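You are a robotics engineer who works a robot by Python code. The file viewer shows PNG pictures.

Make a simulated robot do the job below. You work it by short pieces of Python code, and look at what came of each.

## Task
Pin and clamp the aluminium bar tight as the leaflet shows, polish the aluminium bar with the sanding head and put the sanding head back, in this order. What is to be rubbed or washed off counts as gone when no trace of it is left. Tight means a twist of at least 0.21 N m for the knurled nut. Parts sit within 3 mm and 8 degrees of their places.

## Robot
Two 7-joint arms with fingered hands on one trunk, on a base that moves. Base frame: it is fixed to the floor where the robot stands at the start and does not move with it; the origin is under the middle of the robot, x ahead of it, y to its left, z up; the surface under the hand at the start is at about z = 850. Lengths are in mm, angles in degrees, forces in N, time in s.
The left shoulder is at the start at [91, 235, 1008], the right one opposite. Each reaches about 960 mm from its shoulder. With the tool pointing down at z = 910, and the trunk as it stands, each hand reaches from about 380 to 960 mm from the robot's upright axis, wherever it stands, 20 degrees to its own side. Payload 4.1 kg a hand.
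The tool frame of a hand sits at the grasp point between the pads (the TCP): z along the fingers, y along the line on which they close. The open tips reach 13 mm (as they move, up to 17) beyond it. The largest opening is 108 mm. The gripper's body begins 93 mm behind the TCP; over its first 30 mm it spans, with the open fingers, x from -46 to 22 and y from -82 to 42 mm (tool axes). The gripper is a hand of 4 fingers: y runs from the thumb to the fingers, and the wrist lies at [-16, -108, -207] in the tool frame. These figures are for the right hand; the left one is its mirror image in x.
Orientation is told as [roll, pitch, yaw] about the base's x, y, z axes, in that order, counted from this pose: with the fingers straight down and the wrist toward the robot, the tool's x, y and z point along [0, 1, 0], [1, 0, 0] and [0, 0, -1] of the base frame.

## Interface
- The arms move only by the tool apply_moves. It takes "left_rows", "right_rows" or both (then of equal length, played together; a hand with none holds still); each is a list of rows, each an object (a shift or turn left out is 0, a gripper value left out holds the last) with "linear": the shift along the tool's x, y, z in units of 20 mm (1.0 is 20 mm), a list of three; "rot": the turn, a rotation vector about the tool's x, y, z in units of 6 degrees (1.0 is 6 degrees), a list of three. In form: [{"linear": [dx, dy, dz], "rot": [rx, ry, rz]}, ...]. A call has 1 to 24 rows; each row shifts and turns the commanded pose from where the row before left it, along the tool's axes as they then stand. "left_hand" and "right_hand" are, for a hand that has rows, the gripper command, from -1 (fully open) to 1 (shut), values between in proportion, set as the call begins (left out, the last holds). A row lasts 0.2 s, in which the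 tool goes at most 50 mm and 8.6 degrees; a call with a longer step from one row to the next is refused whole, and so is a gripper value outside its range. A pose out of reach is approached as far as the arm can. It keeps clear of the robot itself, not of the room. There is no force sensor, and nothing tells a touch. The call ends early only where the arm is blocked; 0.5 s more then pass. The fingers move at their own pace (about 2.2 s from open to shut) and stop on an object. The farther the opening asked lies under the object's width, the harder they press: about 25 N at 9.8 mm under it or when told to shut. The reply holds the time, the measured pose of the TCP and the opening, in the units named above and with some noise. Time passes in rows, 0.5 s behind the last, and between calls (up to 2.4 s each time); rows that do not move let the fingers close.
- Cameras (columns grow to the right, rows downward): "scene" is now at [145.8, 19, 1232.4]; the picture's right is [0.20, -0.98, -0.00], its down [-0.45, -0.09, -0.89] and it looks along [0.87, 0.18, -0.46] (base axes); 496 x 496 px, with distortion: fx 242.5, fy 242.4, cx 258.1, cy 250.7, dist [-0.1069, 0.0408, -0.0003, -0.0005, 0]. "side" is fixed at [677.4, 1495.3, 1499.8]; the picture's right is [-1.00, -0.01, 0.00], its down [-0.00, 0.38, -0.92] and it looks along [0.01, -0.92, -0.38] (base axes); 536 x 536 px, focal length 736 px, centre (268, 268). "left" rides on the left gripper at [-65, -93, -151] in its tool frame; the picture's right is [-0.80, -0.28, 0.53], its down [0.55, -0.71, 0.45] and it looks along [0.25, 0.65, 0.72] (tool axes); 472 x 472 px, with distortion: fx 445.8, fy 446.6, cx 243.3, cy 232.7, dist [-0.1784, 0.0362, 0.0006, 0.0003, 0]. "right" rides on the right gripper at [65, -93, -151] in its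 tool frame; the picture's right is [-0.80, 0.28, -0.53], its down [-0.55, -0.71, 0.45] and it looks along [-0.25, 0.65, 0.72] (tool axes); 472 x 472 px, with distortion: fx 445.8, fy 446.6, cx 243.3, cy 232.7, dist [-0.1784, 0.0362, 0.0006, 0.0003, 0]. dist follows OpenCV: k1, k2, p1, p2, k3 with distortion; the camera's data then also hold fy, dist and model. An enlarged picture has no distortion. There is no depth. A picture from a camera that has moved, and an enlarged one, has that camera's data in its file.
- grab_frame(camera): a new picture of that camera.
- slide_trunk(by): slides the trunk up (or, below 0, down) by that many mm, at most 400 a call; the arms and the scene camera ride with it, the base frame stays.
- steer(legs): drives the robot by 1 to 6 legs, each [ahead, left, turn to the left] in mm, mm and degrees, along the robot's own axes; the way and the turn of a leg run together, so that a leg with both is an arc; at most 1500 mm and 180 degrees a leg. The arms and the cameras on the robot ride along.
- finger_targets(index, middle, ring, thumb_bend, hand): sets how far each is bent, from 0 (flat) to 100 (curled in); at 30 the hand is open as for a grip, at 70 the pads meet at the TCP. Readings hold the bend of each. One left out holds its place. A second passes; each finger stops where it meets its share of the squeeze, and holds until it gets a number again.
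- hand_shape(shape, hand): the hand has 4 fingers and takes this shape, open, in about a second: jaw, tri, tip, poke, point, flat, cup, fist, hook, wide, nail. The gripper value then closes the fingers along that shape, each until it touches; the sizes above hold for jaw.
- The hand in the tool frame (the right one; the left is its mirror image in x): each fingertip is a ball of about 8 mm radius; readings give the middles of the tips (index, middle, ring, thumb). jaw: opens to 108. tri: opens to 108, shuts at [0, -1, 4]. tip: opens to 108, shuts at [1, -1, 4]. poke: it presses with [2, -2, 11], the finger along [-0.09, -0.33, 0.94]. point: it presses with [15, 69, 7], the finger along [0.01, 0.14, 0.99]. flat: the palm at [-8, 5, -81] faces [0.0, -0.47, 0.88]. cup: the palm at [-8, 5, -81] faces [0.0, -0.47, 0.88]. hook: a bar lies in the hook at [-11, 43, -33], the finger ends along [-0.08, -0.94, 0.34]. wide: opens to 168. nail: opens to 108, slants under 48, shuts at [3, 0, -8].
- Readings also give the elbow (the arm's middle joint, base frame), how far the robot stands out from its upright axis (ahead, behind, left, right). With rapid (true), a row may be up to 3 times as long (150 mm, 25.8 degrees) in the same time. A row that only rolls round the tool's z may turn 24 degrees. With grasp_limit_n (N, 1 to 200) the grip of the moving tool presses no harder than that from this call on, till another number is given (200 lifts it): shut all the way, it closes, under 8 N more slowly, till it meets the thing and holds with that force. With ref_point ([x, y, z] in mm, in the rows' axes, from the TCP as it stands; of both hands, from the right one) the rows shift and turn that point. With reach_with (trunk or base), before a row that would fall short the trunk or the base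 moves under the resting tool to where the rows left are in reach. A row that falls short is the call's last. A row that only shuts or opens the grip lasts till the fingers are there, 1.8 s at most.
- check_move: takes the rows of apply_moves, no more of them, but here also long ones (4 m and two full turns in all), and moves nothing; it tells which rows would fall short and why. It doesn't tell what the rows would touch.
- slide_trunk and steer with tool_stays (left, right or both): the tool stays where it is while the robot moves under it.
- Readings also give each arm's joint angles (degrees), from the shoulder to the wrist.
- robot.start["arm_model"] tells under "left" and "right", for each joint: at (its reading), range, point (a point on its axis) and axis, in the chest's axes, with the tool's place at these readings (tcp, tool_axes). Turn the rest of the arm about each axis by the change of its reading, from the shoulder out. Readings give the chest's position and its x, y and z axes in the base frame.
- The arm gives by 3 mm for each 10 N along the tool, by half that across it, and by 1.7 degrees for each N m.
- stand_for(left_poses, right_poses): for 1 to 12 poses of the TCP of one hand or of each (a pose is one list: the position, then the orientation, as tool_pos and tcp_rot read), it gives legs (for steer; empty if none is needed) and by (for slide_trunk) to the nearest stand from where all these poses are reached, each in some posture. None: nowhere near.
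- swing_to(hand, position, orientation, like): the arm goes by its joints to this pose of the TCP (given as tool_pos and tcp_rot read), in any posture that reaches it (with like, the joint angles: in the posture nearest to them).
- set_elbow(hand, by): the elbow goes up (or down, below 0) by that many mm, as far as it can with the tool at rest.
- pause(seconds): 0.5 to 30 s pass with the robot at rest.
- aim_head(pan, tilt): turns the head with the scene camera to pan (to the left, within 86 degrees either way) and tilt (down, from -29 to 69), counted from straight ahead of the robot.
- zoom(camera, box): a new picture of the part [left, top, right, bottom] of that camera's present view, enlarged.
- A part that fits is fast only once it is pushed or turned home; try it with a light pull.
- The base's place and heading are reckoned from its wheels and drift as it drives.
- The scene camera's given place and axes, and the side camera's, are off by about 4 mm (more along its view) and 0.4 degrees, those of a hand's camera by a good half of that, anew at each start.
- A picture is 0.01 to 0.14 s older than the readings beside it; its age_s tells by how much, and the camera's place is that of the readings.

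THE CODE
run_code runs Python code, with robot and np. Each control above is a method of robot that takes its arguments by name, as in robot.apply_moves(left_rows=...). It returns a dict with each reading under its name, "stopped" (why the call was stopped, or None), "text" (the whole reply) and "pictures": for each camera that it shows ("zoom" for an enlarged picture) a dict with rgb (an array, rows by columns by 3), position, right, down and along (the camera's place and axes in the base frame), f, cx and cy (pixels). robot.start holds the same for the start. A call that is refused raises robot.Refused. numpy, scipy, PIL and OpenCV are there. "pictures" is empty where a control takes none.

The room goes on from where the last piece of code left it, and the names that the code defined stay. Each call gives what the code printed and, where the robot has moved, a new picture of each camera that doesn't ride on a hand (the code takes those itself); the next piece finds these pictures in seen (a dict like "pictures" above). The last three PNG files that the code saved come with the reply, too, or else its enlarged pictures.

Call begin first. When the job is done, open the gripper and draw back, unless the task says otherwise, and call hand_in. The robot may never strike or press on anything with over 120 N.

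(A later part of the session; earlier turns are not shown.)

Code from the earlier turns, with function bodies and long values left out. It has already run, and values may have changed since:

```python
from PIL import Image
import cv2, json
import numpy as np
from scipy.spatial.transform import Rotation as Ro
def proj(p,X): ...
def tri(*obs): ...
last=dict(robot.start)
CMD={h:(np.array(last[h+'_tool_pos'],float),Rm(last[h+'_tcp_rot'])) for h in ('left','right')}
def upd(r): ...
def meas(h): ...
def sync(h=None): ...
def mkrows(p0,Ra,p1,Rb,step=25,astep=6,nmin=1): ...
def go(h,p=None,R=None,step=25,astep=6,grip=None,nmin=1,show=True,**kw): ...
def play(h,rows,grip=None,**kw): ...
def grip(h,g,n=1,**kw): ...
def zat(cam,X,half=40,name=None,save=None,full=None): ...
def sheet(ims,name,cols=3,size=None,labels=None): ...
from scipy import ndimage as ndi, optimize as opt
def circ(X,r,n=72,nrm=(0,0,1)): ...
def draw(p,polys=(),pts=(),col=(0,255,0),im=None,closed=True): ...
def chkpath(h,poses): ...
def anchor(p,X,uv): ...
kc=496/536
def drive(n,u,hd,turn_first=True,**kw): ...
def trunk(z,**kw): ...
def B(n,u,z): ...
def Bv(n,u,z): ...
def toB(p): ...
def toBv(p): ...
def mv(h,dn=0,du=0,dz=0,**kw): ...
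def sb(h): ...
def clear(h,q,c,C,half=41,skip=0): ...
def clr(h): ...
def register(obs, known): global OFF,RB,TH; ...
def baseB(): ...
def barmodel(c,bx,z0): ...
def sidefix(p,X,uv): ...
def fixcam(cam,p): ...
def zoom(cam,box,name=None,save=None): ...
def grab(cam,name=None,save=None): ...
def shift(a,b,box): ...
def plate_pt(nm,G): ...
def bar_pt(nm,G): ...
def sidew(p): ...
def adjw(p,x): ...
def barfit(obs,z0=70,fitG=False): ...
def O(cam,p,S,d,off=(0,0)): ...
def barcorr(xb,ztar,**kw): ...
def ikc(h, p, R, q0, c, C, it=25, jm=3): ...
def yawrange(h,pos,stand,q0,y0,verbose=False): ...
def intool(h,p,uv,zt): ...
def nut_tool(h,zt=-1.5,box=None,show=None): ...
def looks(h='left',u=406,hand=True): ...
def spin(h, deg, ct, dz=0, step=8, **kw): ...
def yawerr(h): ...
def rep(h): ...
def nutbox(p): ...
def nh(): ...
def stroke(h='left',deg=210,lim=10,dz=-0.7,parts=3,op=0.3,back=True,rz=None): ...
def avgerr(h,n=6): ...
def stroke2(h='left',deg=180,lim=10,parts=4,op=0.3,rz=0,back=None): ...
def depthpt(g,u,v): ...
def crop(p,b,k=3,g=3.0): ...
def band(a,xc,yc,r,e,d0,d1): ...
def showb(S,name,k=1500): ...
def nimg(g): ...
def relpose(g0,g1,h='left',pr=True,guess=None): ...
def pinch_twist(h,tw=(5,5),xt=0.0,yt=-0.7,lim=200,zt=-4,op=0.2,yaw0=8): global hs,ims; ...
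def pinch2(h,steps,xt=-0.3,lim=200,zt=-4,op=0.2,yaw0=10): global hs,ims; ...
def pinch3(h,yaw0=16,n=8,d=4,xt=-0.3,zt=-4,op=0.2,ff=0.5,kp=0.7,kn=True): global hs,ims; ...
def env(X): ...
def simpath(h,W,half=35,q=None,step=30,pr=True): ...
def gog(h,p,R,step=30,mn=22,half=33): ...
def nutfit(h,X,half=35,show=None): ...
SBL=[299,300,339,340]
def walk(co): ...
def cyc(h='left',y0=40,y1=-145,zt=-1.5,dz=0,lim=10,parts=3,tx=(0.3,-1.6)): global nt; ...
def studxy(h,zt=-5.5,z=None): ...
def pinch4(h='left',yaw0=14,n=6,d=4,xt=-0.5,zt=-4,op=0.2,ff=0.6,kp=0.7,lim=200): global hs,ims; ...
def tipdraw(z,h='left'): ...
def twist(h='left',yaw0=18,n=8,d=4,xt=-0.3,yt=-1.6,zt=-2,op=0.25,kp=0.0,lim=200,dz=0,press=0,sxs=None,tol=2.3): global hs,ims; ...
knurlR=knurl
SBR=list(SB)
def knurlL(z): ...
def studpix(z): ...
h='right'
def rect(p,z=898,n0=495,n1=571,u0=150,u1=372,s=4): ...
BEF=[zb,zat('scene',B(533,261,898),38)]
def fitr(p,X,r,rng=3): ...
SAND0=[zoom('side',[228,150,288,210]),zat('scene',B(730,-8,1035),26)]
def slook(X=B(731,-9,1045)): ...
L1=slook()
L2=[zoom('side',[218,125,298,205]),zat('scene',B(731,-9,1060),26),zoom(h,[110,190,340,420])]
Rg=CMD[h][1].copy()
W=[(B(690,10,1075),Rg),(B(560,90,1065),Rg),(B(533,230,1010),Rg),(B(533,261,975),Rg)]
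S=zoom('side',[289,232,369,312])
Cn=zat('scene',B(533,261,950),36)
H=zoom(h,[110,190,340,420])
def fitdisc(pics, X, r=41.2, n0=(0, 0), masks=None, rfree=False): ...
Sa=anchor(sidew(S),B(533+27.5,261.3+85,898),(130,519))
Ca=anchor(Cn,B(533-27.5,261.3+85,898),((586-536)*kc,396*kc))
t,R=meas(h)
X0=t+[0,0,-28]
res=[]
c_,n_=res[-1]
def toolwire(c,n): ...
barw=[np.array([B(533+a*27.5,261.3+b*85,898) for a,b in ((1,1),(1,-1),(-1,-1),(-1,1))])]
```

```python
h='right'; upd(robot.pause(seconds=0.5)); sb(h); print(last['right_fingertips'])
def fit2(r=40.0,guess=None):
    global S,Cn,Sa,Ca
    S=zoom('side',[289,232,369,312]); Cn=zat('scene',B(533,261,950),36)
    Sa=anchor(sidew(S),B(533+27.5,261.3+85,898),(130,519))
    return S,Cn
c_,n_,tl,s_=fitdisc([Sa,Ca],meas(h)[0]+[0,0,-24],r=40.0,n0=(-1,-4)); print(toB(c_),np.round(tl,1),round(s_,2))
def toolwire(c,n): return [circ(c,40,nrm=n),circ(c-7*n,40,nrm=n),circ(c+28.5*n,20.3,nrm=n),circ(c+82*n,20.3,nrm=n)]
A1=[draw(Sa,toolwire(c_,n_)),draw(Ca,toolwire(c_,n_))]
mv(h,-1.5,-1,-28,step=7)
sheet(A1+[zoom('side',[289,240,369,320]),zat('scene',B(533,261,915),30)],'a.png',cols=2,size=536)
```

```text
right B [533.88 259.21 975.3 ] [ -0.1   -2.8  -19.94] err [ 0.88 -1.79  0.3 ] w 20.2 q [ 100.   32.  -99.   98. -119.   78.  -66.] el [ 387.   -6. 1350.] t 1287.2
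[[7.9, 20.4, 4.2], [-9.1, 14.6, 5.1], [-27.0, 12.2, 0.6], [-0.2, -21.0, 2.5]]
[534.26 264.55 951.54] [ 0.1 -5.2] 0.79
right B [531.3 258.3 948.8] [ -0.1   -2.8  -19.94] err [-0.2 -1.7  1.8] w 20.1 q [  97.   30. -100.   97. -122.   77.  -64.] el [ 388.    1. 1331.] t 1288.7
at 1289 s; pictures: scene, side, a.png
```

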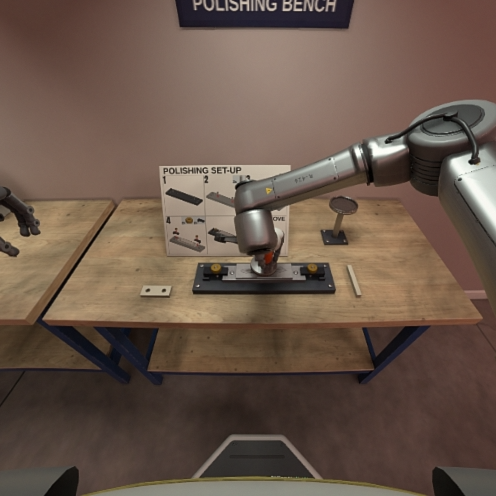

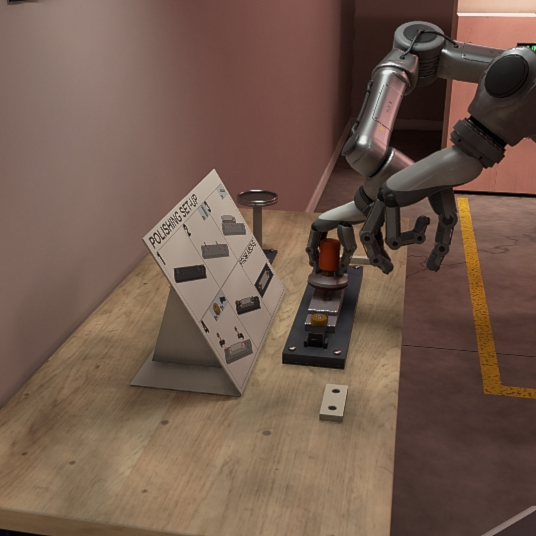

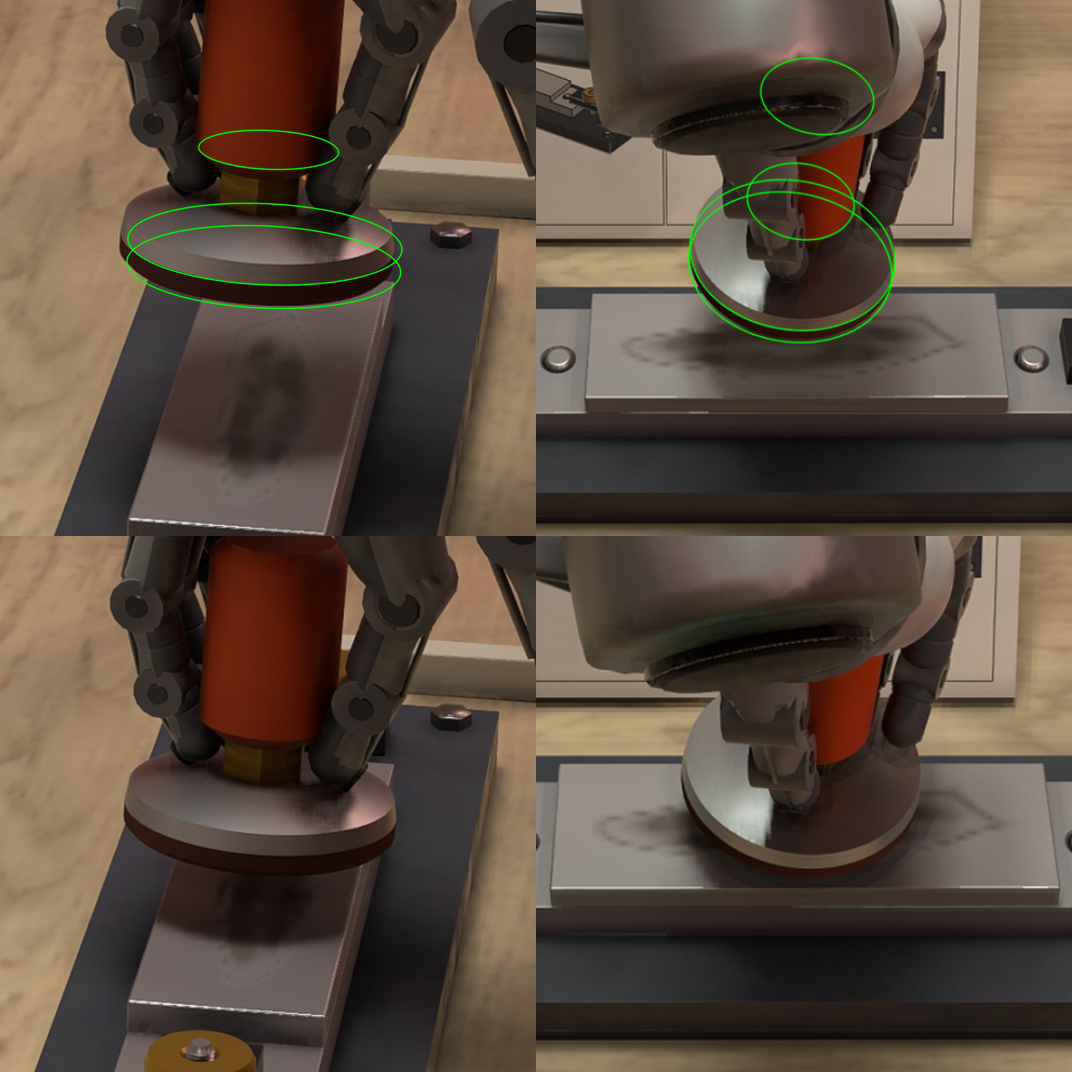

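```python
PB=[289,240,369,320]
mv(h,0,0,-8,step=4); z0=zoom('side',PB); T=[z0]; Cs=[zat('scene',B(533,261,915),30)]
tb=[95,100,200,215]   # index finger knuckle
db=[200,330,330,400]  # disc front edge
zc0=CMD[h][0][2]
for k in range(6):
    mv(h,0,0,-3,step=3,show=False); z=zoom('side',PB); T.append(z); Cs.append(zat('scene',B(533,261,915),30))
    print('cmd %.1f meas %.1f'%(CMD[h][0][2],meas(h)[0][2]),'hand px',np.round(shift(z0,z,tb)[0],1),'disc px',np.round(shift(z0,z,db)[0],1),last['right_gripper_width'],yawerr(h))
    if meas(h)[0][2]-CMD[h][0][2]>5.5: break
sheet([T[0],T[-3],T[-1],Cs[0],Cs[-3],Cs[-1]],'a.png',cols=3,size=480)
```

```text
right B [532.17 258.57 939.2 ] [ -0.2   -2.8  -19.94] err [ 0.67 -1.43  0.2 ] w 20.0 q [  97.   30. -101.   97. -123.   77.  -64.] el [ 395.    2. 1328.] t 1289.6
cmd 936.0 meas 935.7 hand px [1.9 7.4] disc px [0.5 6.7] 20.0 [0.02 0.22 0.05]
cmd 933.0 meas 934.2 hand px [ 0.2 16.2] disc px [18.7 -1.1] 20.0 [0.02 0.22 0.05]
cmd 930.0 meas 931.6 hand px [ 2.8 25. ] disc px [12.2  6.7] 19.5 [-0.07  0.27  0.05]
cmd 927.0 meas 931.0 hand px [ 2.9 30.3] disc px [10.1 13. ] 18.8 [-0.21  0.24  0.14]
cmd 924.0 meas 929.1 hand px [ 3.1 34.2] disc px [ 5.5 17.9] 19.3 [-0.19  0.46  0.04]
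cmd 921.0 meas 928.3 hand px [ 2.8 36.4] disc px [ 3.5 20.8] 19.4 [-0.14  0.55  0.14]
at 1294 s; pictures: scene, side, a.png
```

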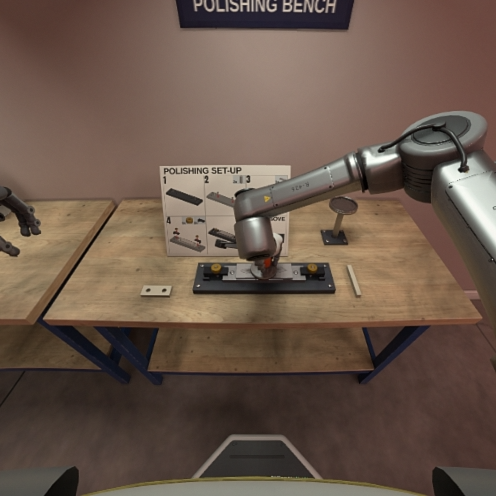

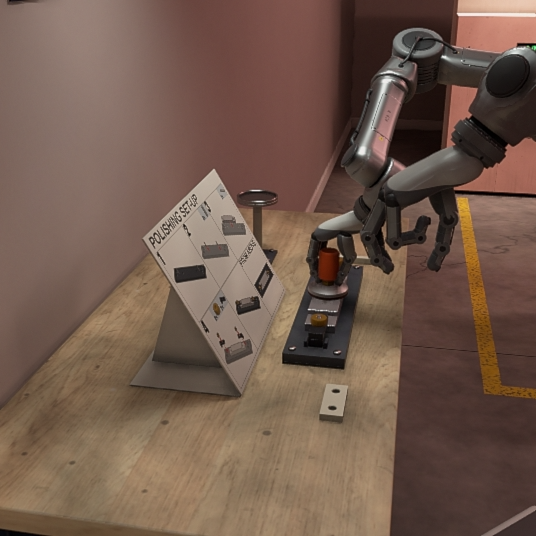

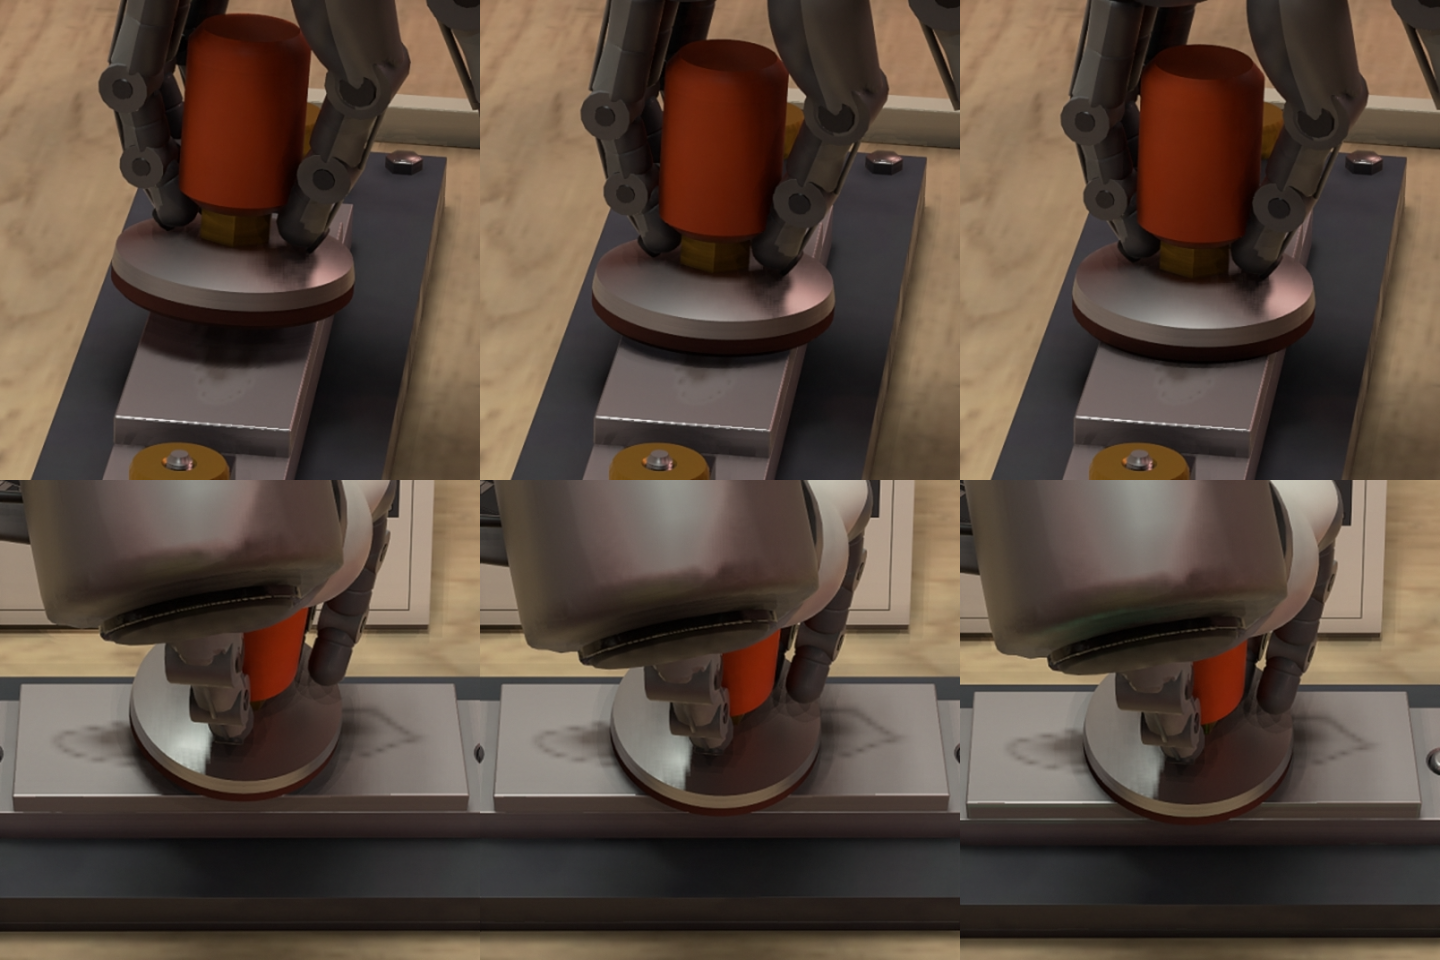

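```python
def tiltabout(h,dn_deg,du_deg,piv):
    # tip the top toward +n / +u about the point piv
    Q=Ro.from_rotvec(np.radians(Bv(-du_deg,dn_deg,0))).as_matrix(); p,R=CMD[h]; return go(h,piv+Q@(p-piv),Q@R,step=2,astep=1,show=False)
print(toBv(Ro.from_rotvec(np.radians(Bv(-2,0,0))).as_matrix()@np.array([0,0,1.])))
mv(h,0,0,1.0,show=False); tiltabout(h,0,2.0,CMD[h][0]+[0,0,-30]); sb(h)
T=[zoom('side',PB)]; Cs=[zat('scene',B(533,261,915),34)]
P0=CMD[h][0].copy(); Rp=CMD[h][1].copy(); print(toB(P0))
for du in (40,-40,0):
    r=go(h,P0+Bv(0,du,0),Rp,step=8); T.append(zoom('side',PB)); Cs.append(zat('scene',B(533,261,915),34)); print(last['right_fingertips'],yawerr(h))
    if r.get('bad'): break
sheet(T+Cs,'a.png',cols=4,size=400)
```

```text
[-0.    0.03  1.  ]
right B [531.21 260.32 928.3 ] [ -2.    -3.   -19.84] err [-0.29 -0.73  6.32] w 18.6 q [  96.   28. -102.   95. -122.   77.  -65.] el [ 395.   16. 1319.] t 1295.4
[531.5  261.05 921.98]
right B [531.48 299.09 928.8 ] [ -2.1   -2.9  -19.74] err [-0.02 -1.95  6.82] w 18.6 q [  96.   23. -100.   90. -121.   79.  -65.] el [ 395.   49. 1308.] t 1297.1
[[10.5, 17.5, 2.9], [-9.1, 12.7, 3.9], [-26.8, 10.8, 1.1], [-0.8, -19.2, 2.4]] [0.22 0.78 0.13]
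right B [529.13 224.56 929.  ] [ -1.7   -3.   -20.04] err [-2.37  3.51  7.02] w 18.7 q [  96.   33. -103.   99. -124.   76.  -64.] el [ 389.  -16. 1328.] t 1299.6
[[8.8, 17.9, 2.9], [-10.2, 12.1, 4.5], [-26.8, 10.8, 1.1], [-0.8, -19.2, 2.4]] [ 0.51  0.49 -0.14]
right B [530.7 259.3 928.4] [ -2.1   -2.9  -19.74] err [-0.8  -1.74  6.42] w 18.6 q [  96.   28. -102.   95. -122.   77.  -65.] el [ 392.   17. 1318.] t 1301.1
[[8.8, 17.9, 2.9], [-9.7, 13.9, 4.7], [-26.8, 10.8, 1.1], [-0.8, -19.2, 2.4]] [0.22 0.78 0.13]
at 1301 s; pictures: scene, side, a.png
```

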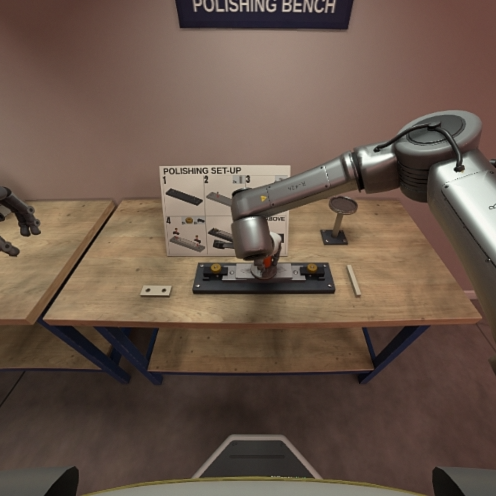

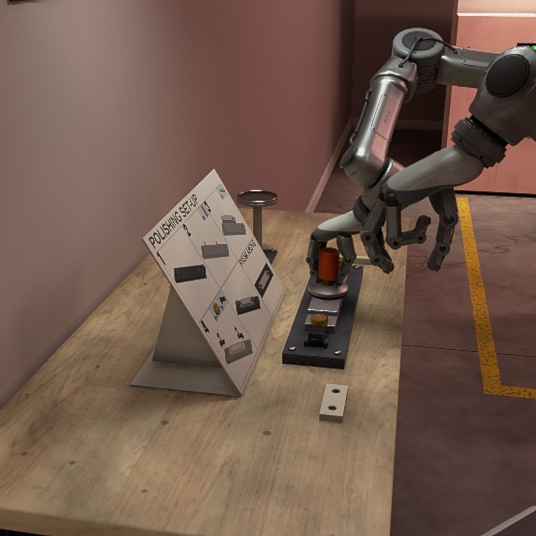

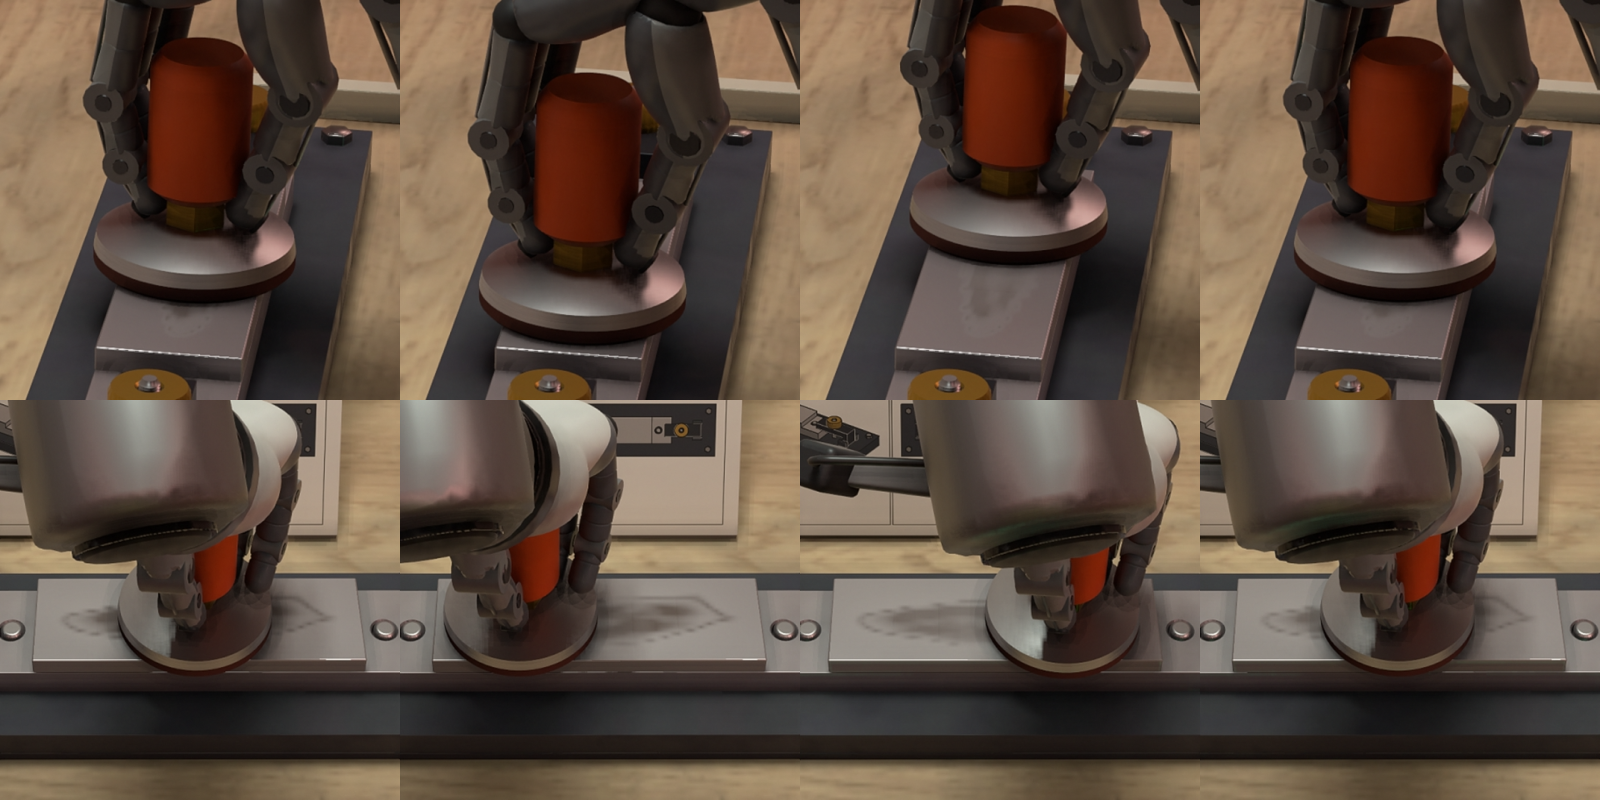

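```python
def rub(n,amp=58,step=13,dn=0):
    for i in range(n):
        p0=CMD[h][0]; a=P0+Bv(dn,amp,0); b=P0+Bv(dn,-amp,0)
        rows=mkrows(p0,Rp,a,Rp,step,6,1)+mkrows(a,Rp,b,Rp,step,6,1)
        r=play(h,rows); e=toBv(meas(h)[0]-CMD[h][0]); print(i,'err',e,'w',last['right_gripper_width'],'z',meas(h)[0][2])
        if r.get('bad') or abs(last['right_gripper_width']-18.6)>4 or e[2]>11: print('halt'); return False
    return True
go(h,P0+Bv(0,58,0),Rp,step=10); CL=zat('scene',B(533,261,905),36)
go(h,P0+Bv(0,-58,0),Rp,step=12); CR=zat('scene',B(533,261,905),36)
ok=rub(4)
CR2=zat('scene',B(533,261,905),36); go(h,P0+Bv(0,58,0),Rp,step=12); CL2=zat('scene',B(533,261,905),36)
sheet([CL,CR,CL2,CR2],'a.png',cols=2,size=600)
```

```text
right B [530.95 316.92 929.1 ] [ -2.1   -2.9  -19.74] err [-0.55 -2.12  7.12] w 18.6 q [  96.   21.  -99.   87. -120.   79.  -66.] el [ 395.   67. 1305.] t 1302.8
right B [529.95 205.26 928.7 ] [ -1.7   -3.   -20.04] err [-1.55  2.21  6.72] w 18.5 q [  96.   36. -104.  101. -125.   75.  -64.] el [ 382.  -34. 1328.] t 1305.3
0 err [-1.67  2.29  6.62] w 18.6 z 928.6
1 err [-1.37  1.84  6.62] w 18.6 z 928.6
2 err [-1.12  2.09  6.62] w 18.6 z 928.6
3 err [-0.55  1.79  7.02] w 18.6 z 929.0
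right B [531.08 318.37 929.9 ] [ -2.    -2.7  -19.64] err [-0.42 -0.67  7.92] w 18.6 q [  96.   21.  -99.   88. -120.   79.  -66.] el [ 396.   66. 1308.] t 1324.2
at 1324 s; pictures: scene, side, a.png
```

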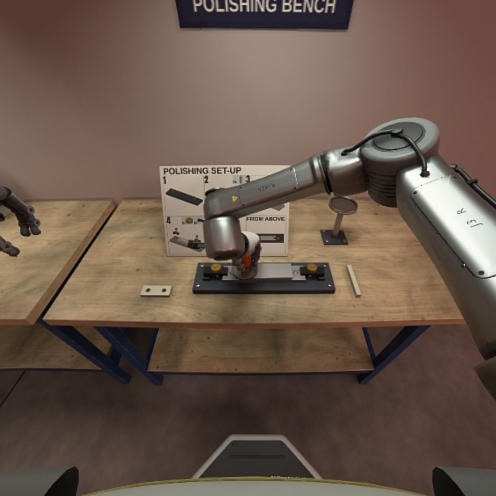

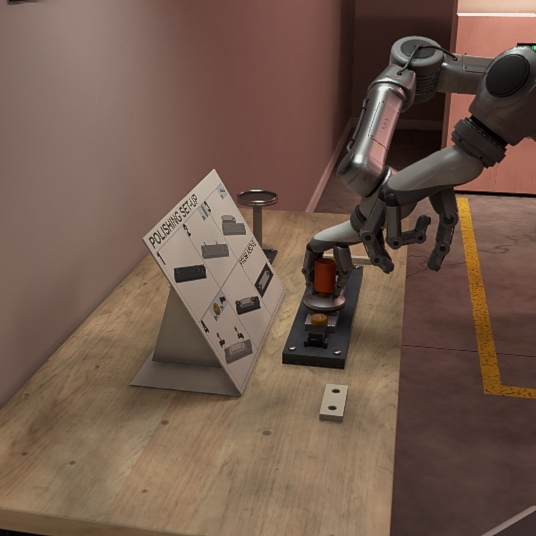

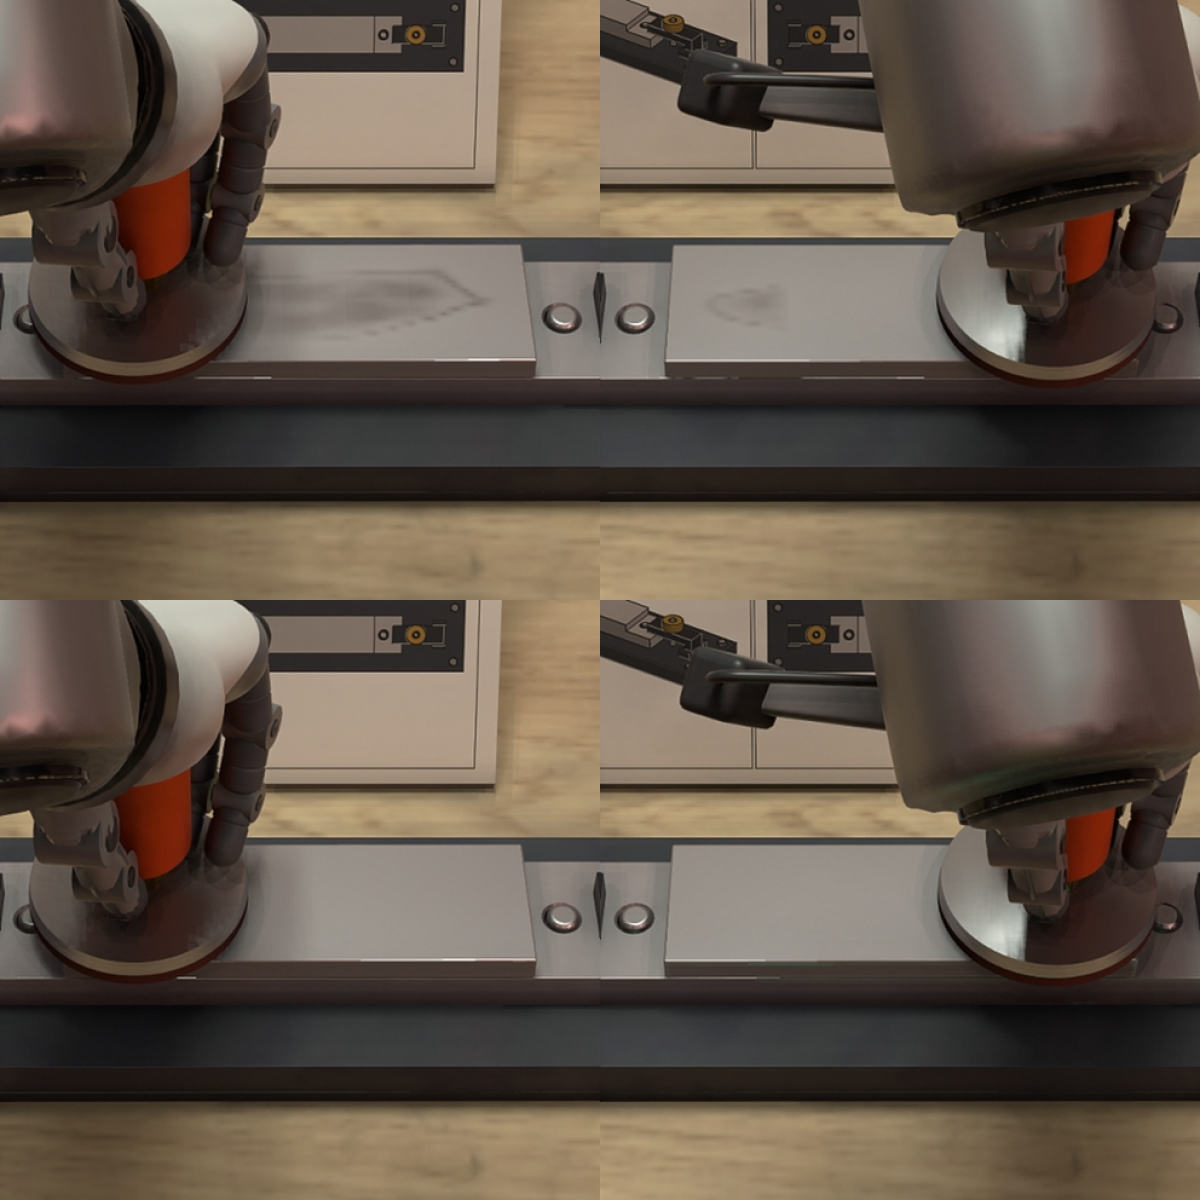

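```python
ok=rub(2,amp=60,dn=7) and rub(2,amp=60,dn=-3)
if ok:
    for sg in (-1,1):
        rows=[]; p0=CMD[h][0]
        for k in range(3):
            for du in (60,25):
                p1=P0+Bv(2,sg*du,0); rows+=mkrows(p0,Rp,p1,Rp,12,6,1); p0=p1
        r=play(h,rows); sb(h)
        if r.get('bad'): break
go(h,P0+Bv(1.5,0,0),Rp,step=10)
mv(h,0,0,14,step=3); mv(h,0,0,50,step=12); go(h,B(545,90,1030),Rp,step=16); grip(h,1)
za_=zat('scene',B(533,305,898),20); zb_=zat('scene',B(533,217,898),20); zc_=zat('scene',B(533,261,898),38); zs_=zoom('side',[305,262,355,322])
def hi(im,k=6):
    a=im.astype(float).mean(2); return np.clip(128+k*(cv2.GaussianBlur(a,(0,0),2)-cv2.GaussianBlur(a,(0,0),22)),0,255).astype(np.uint8)[...,None].repeat(3,2)
r1=rect(zc_); Image.fromarray(np.vstack([r1,hi(r1,12),hi(rect(BEF[1]),12)])).save('a.png')
sheet([za_,zb_,zs_],'b.png',cols=3,size=500)
```

```text
0 err [-1.13  1.18  6.92] w 18.6 z 928.9
1 err [-1.83  2.16  6.62] w 18.6 z 928.6
0 err [-0.48  1.59  8.22] w 18.6 z 930.2
1 err [-0.52  1.28  8.42] w 18.6 z 930.4
right B [533.12 233.39 929.8 ] [ -2.2   -3.   -19.94] err [-0.38 -2.66  7.82] w 18.9 q [  96.   32. -102.   97. -123.   76.  -65.] el [ 391.   -6. 1321.] t 1344.1
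right B [532.58 286.16 928.5 ] [ -1.9   -2.9  -19.94] err [-0.92  0.12  6.52] w 19.0 q [  96.   25. -100.   92. -121.   78.  -65.] el [ 396.   39. 1314.] t 1349.2
right B [531.75 262.26 929.3 ] [ -1.8   -3.1  -20.04] err [-1.25  1.21  7.32] w 19.0 q [  96.   28. -102.   95. -122.   77.  -64.] el [ 391.   16. 1319.] t 1350.3
right B [533.72 259.49 938.4 ] [ -2.1   -3.6  -19.94] err [ 0.72 -1.56  2.42] w 18.6 q [  97.   29. -101.   96. -122.   78.  -64.] el [ 391.   16. 1326.] t 1351.8
right B [533.25 260.31 988.8 ] [ -2.1   -3.6  -19.94] err [ 0.25 -0.73  2.82] w 18.6 q [ 101.   32.  -99.   98. -118.   80.  -67.] el [ 383.    3. 1360.] t 1353.3
right B [ 543.46   88.17 1033.5 ] [ -1.9   -3.5  -19.94] err [-1.54 -1.83  3.5 ] w 18.6 q [ 102.   57. -103.  109. -120.   71.  -78.] el [ 320. -149. 1402.] t 1356.2
grip 1 w 18.6 [[10.3, 17.6, 2.8], [-9.5, 11.4, 4.4], [-26.8, 10.8, 1.1], [-0.8, -19.2, 2.4]] [64.0, 67.0, 68.0, 60.0]
at 1357 s; pictures: scene, side, a.png, b.png
```

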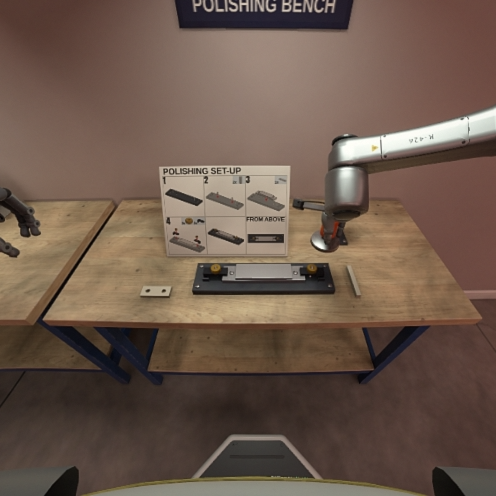

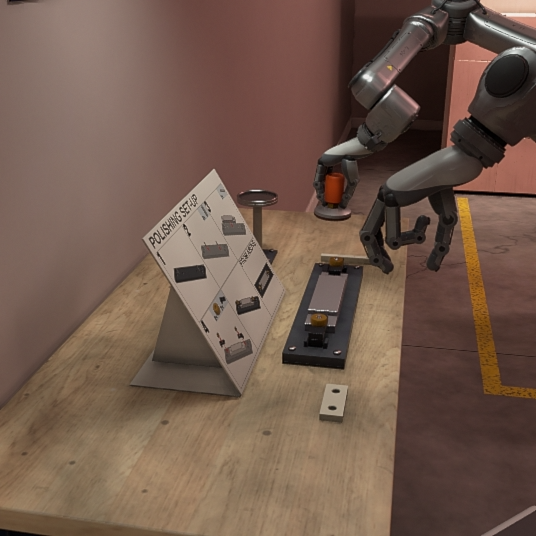

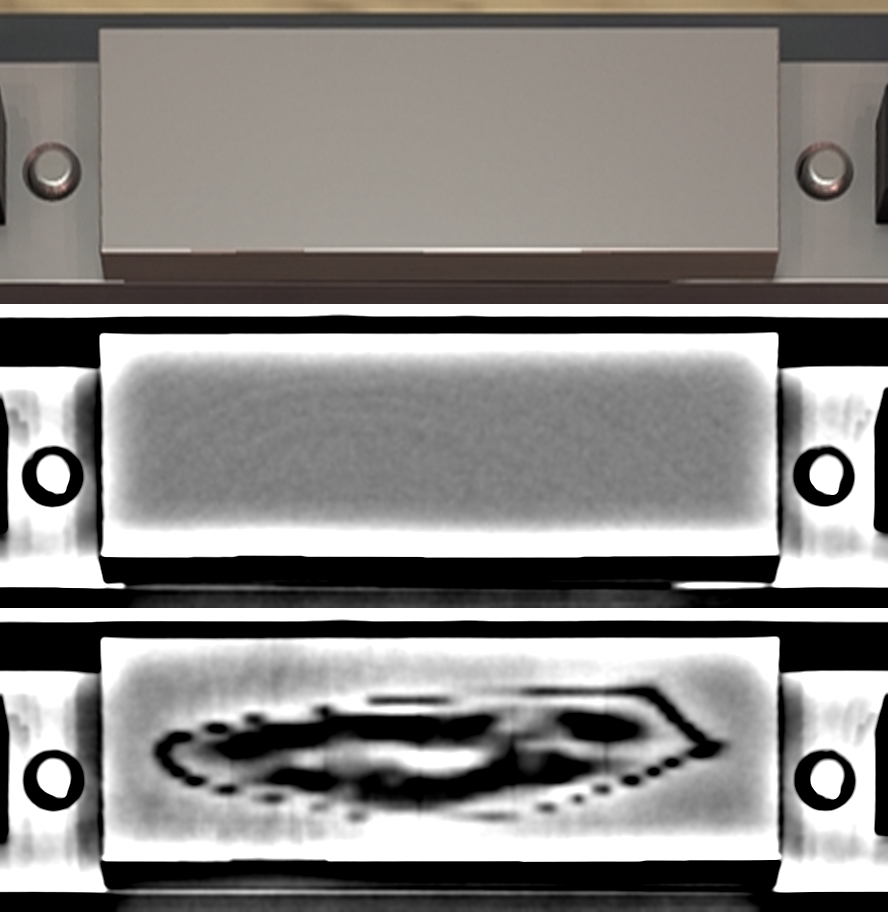

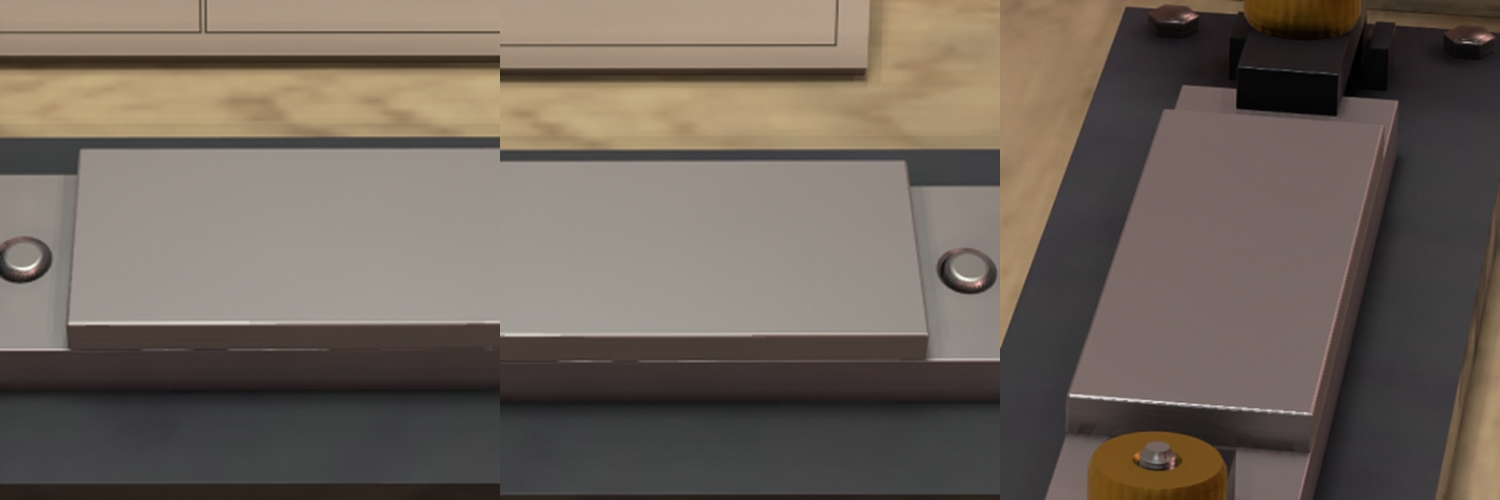

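```python
a1=zoom('side',SBL); a2=zoom('side',SBR); print('nut1',knurlL(a1),nutbox(a1),'nut2',knurlR(a2),nutbox(a2))
sync(h); Rp2=CMD[h][1].copy()
go(h,B(600,55,1075),Rp2,step=16); go(h,B(700,5,1078),Rp2,step=14); go(h,B(733,-10.5,1060),Rp2,step=10); clr(h)
SS=[228,150,288,210]
S=zoom('side',SS); Cn=zat('scene',B(730,-8,1035),26); H=zoom(h,[70,190,330,450])
sheet([SAND0[0],SAND0[1],S,Cn],'a.png',cols=2,size=536); sheet([H],'b.png')
```

```text
nut1 -1.06 [155.   377.   185.53 334.8 ] nut2 1.45 [179.   366.   275.95 389.48]
right B [ 599.28   54.35 1074.1 ] [ -1.9   -3.6  -20.04] err [-0.72 -0.65 -0.9 ] w 18.6 q [ 104.   61. -103.   99. -113.   66.  -92.] el [ 301. -165. 1414.] t 1359.2
right B [ 699.98    4.13 1077.5 ] [ -1.9   -3.6  -19.74] err [-0.02 -0.87 -0.5 ] w 18.6 q [  99.   57. -101.   76. -107.   58. -112.] el [ 322. -150. 1383.] t 1361.4
right B [ 731.68  -12.6  1058.2 ] [ -1.9   -3.6  -19.94] err [-1.32 -2.1  -1.8 ] w 18.6 q [  96.   54. -100.   66. -105.   54. -118.] el [ 336. -140. 1362.] t 1363.1
   clear {'leaf': (161, 17), 'gusset': (207, 17), 'wall': (307, 22), 'table': (348, 21), 'sander': (11, 9)}
at 1363 s; pictures: scene, side, a.png, b.png
```

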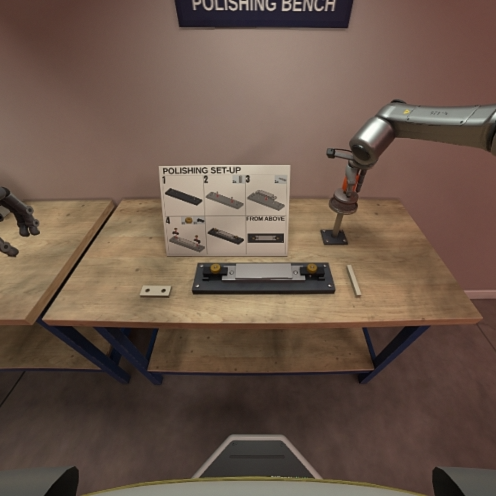

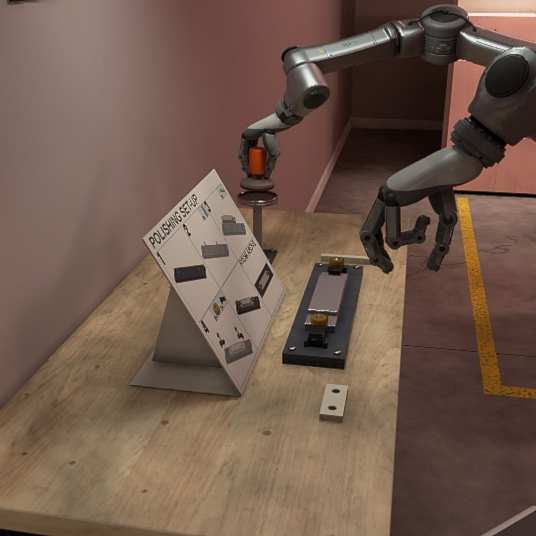

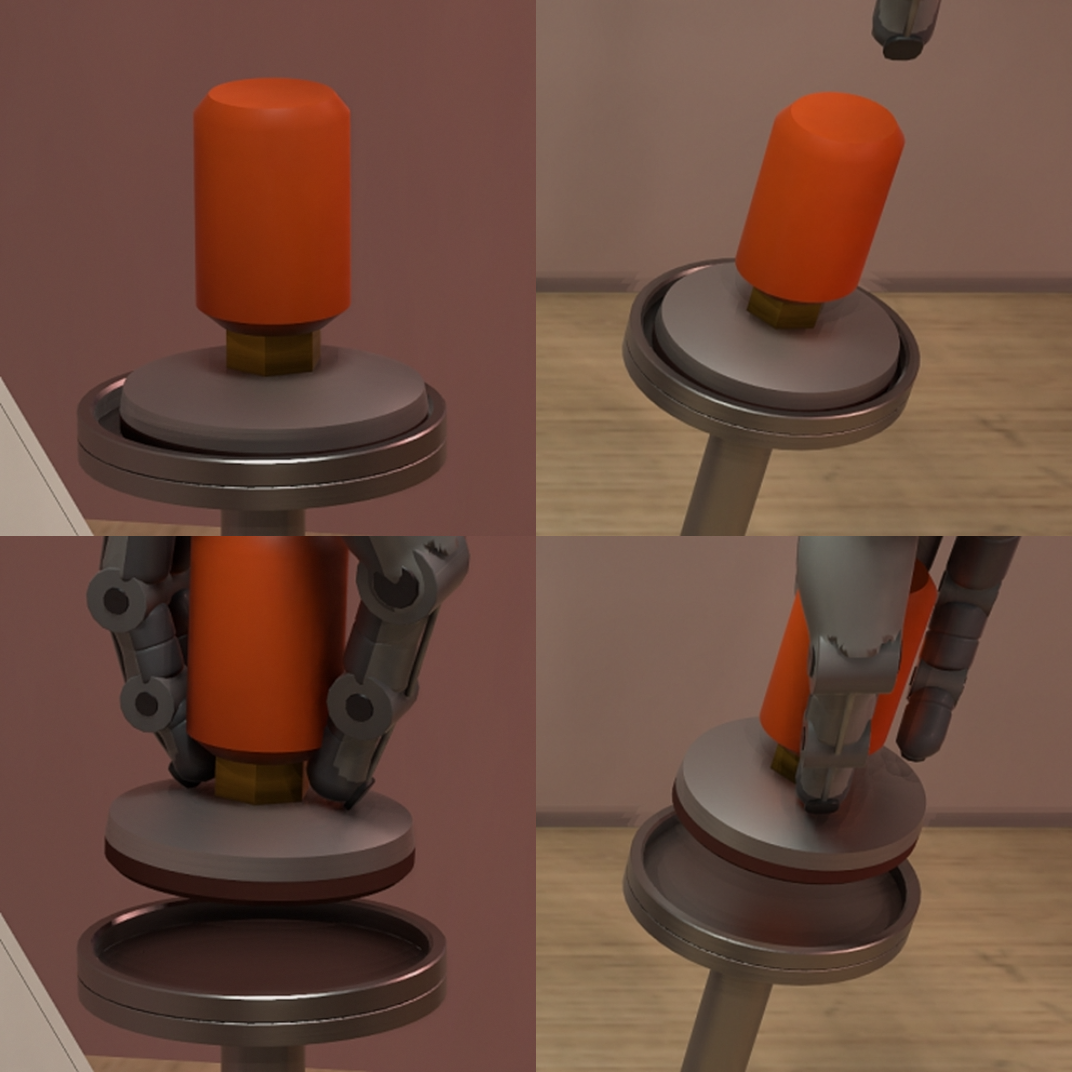

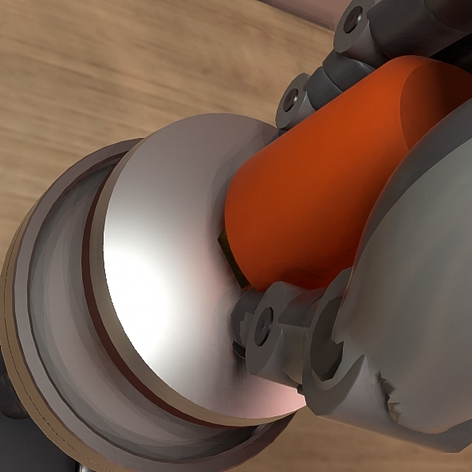

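```python
X0=B(732.5,-10.5,1003)
Sa=anchor(sidew(S),X0,(275,405)); Ca=anchor(Cn,X0,(242*kc,343*kc))
X,e=tri((Sa,260,306),(Ca,263.5*kc,264*kc)); d=toBv(X-X0); print(d,e)
Xd,e=tri((Sa,262,408),(Ca,235*kc,346*kc)); print('dish rim centre rel.',toBv(Xd-X0),e)
mv(h,1.6-d[0],-0.2-d[1],-(d[2]-13),step=5)
S2=zoom('side',SS); C2=zat('scene',B(730,-8,1035),26); H2=zoom(h,[70,190,330,450])
sheet([S2,C2,H2],'a.png',cols=3,size=536)
```

```text
[ 4.55 -1.18 26.96] [1.02 1.02]
dish rim centre rel. [ 2.71  1.   -1.71] [1.12 1.12]
right B [ 730.6   -11.28 1045.3 ] [ -2.    -3.6  -19.84] err [ 0.56 -1.76 -0.74] w 18.7 q [  95.   54. -101.   67. -106.   54. -117.] el [ 338. -143. 1355.] t 1364.9
at 1365 s; pictures: scene, side, a.png
```

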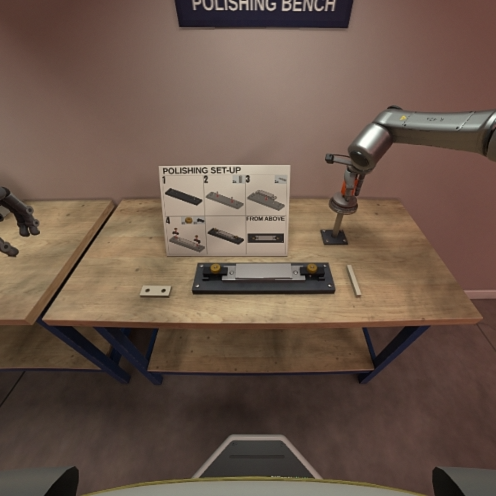

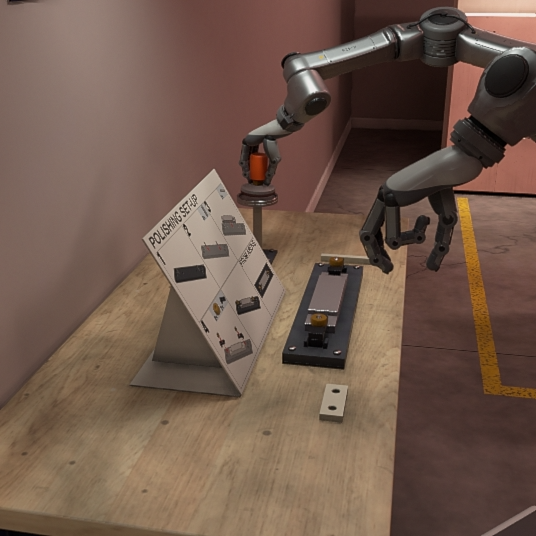

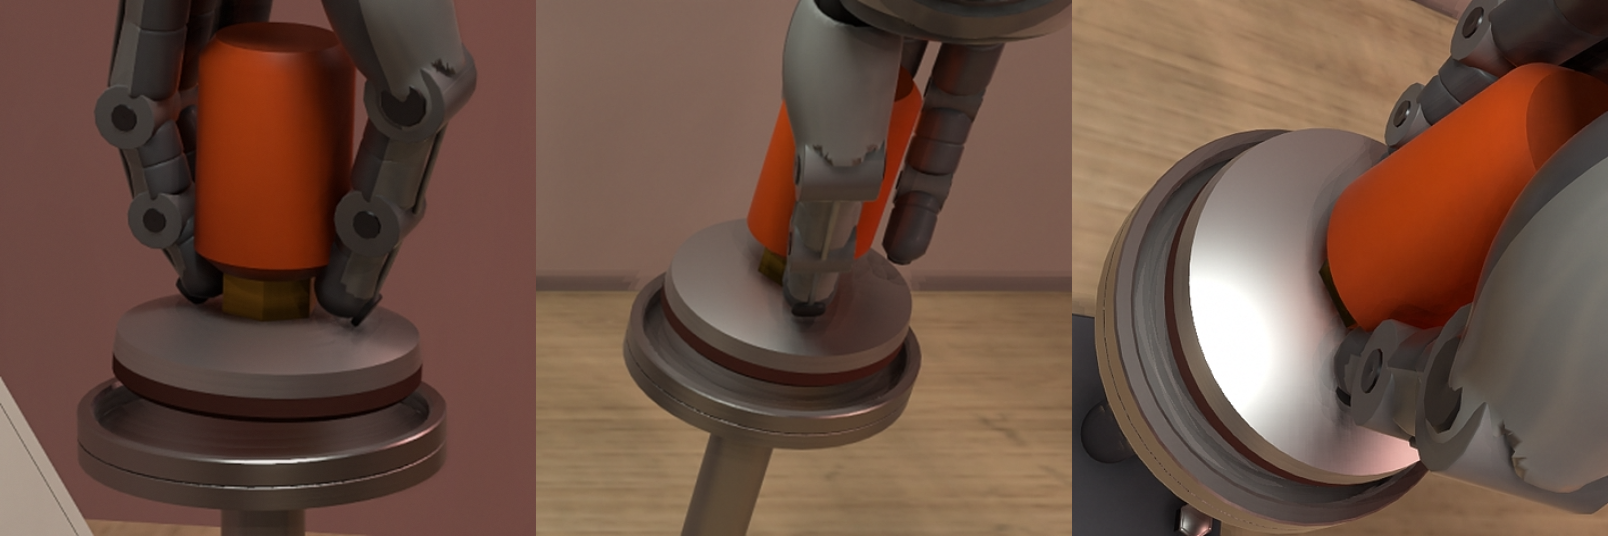

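```python
X,e=tri((Sa,268,354),(Ca,252.5*kc,302*kc)); d=toBv(X-X0); print(d,e)
mv(h,1.5-d[0],0.3-d[1],-(d[2]-4),step=3)
T=[zoom('side',SS)]; Cs=[zat('scene',B(730,-8,1035),26)]
for k in range(3):
    mv(h,0,0,-2,step=2); T.append(zoom('side',SS)); print(np.round(shift(T[0],T[-1],[200,150,330,300])[0],1))
Cs.append(zat('scene',B(730,-8,1035),26))
sheet([T[0],T[-1],SAND0[0],Cs[0],Cs[-1],SAND0[1]],'a.png',cols=3,size=500)
```

```text
[ 2.16 -0.31 14.14] [0.66 0.66]
right B [ 727.43  -10.68 1035.6 ] [ -2.    -3.6  -19.84] err [-1.96 -1.76 -0.31] w 18.7 q [  94.   54. -101.   67. -107.   53. -116.] el [ 341. -143. 1352.] t 1366.2
right B [ 728.65   -9.63 1032.7 ] [ -1.9   -3.6  -19.94] err [-0.74 -0.71 -1.21] w 18.7 q [  94.   53. -101.   67. -107.   53. -116.] el [ 339. -137. 1352.] t 1366.9
[-2.5  7.5]
right B [ 729.86  -10.61 1032.3 ] [ -2.    -3.6  -19.94] err [ 0.47 -1.69  0.39] w 18.7 q [  94.   53. -101.   67. -107.   53. -115.] el [ 342. -140. 1349.] t 1367.6
[-1.1 12. ]
right B [ 730.04  -10.48 1032.  ] [ -2.1   -3.4  -20.04] err [ 0.65 -1.56  2.09] w 18.7 q [  94.   53. -101.   67. -107.   53. -116.] el [ 342. -139. 1346.] t 1368.3
[-2.2 13.4]
at 1368 s; pictures: scene, side, a.png
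```

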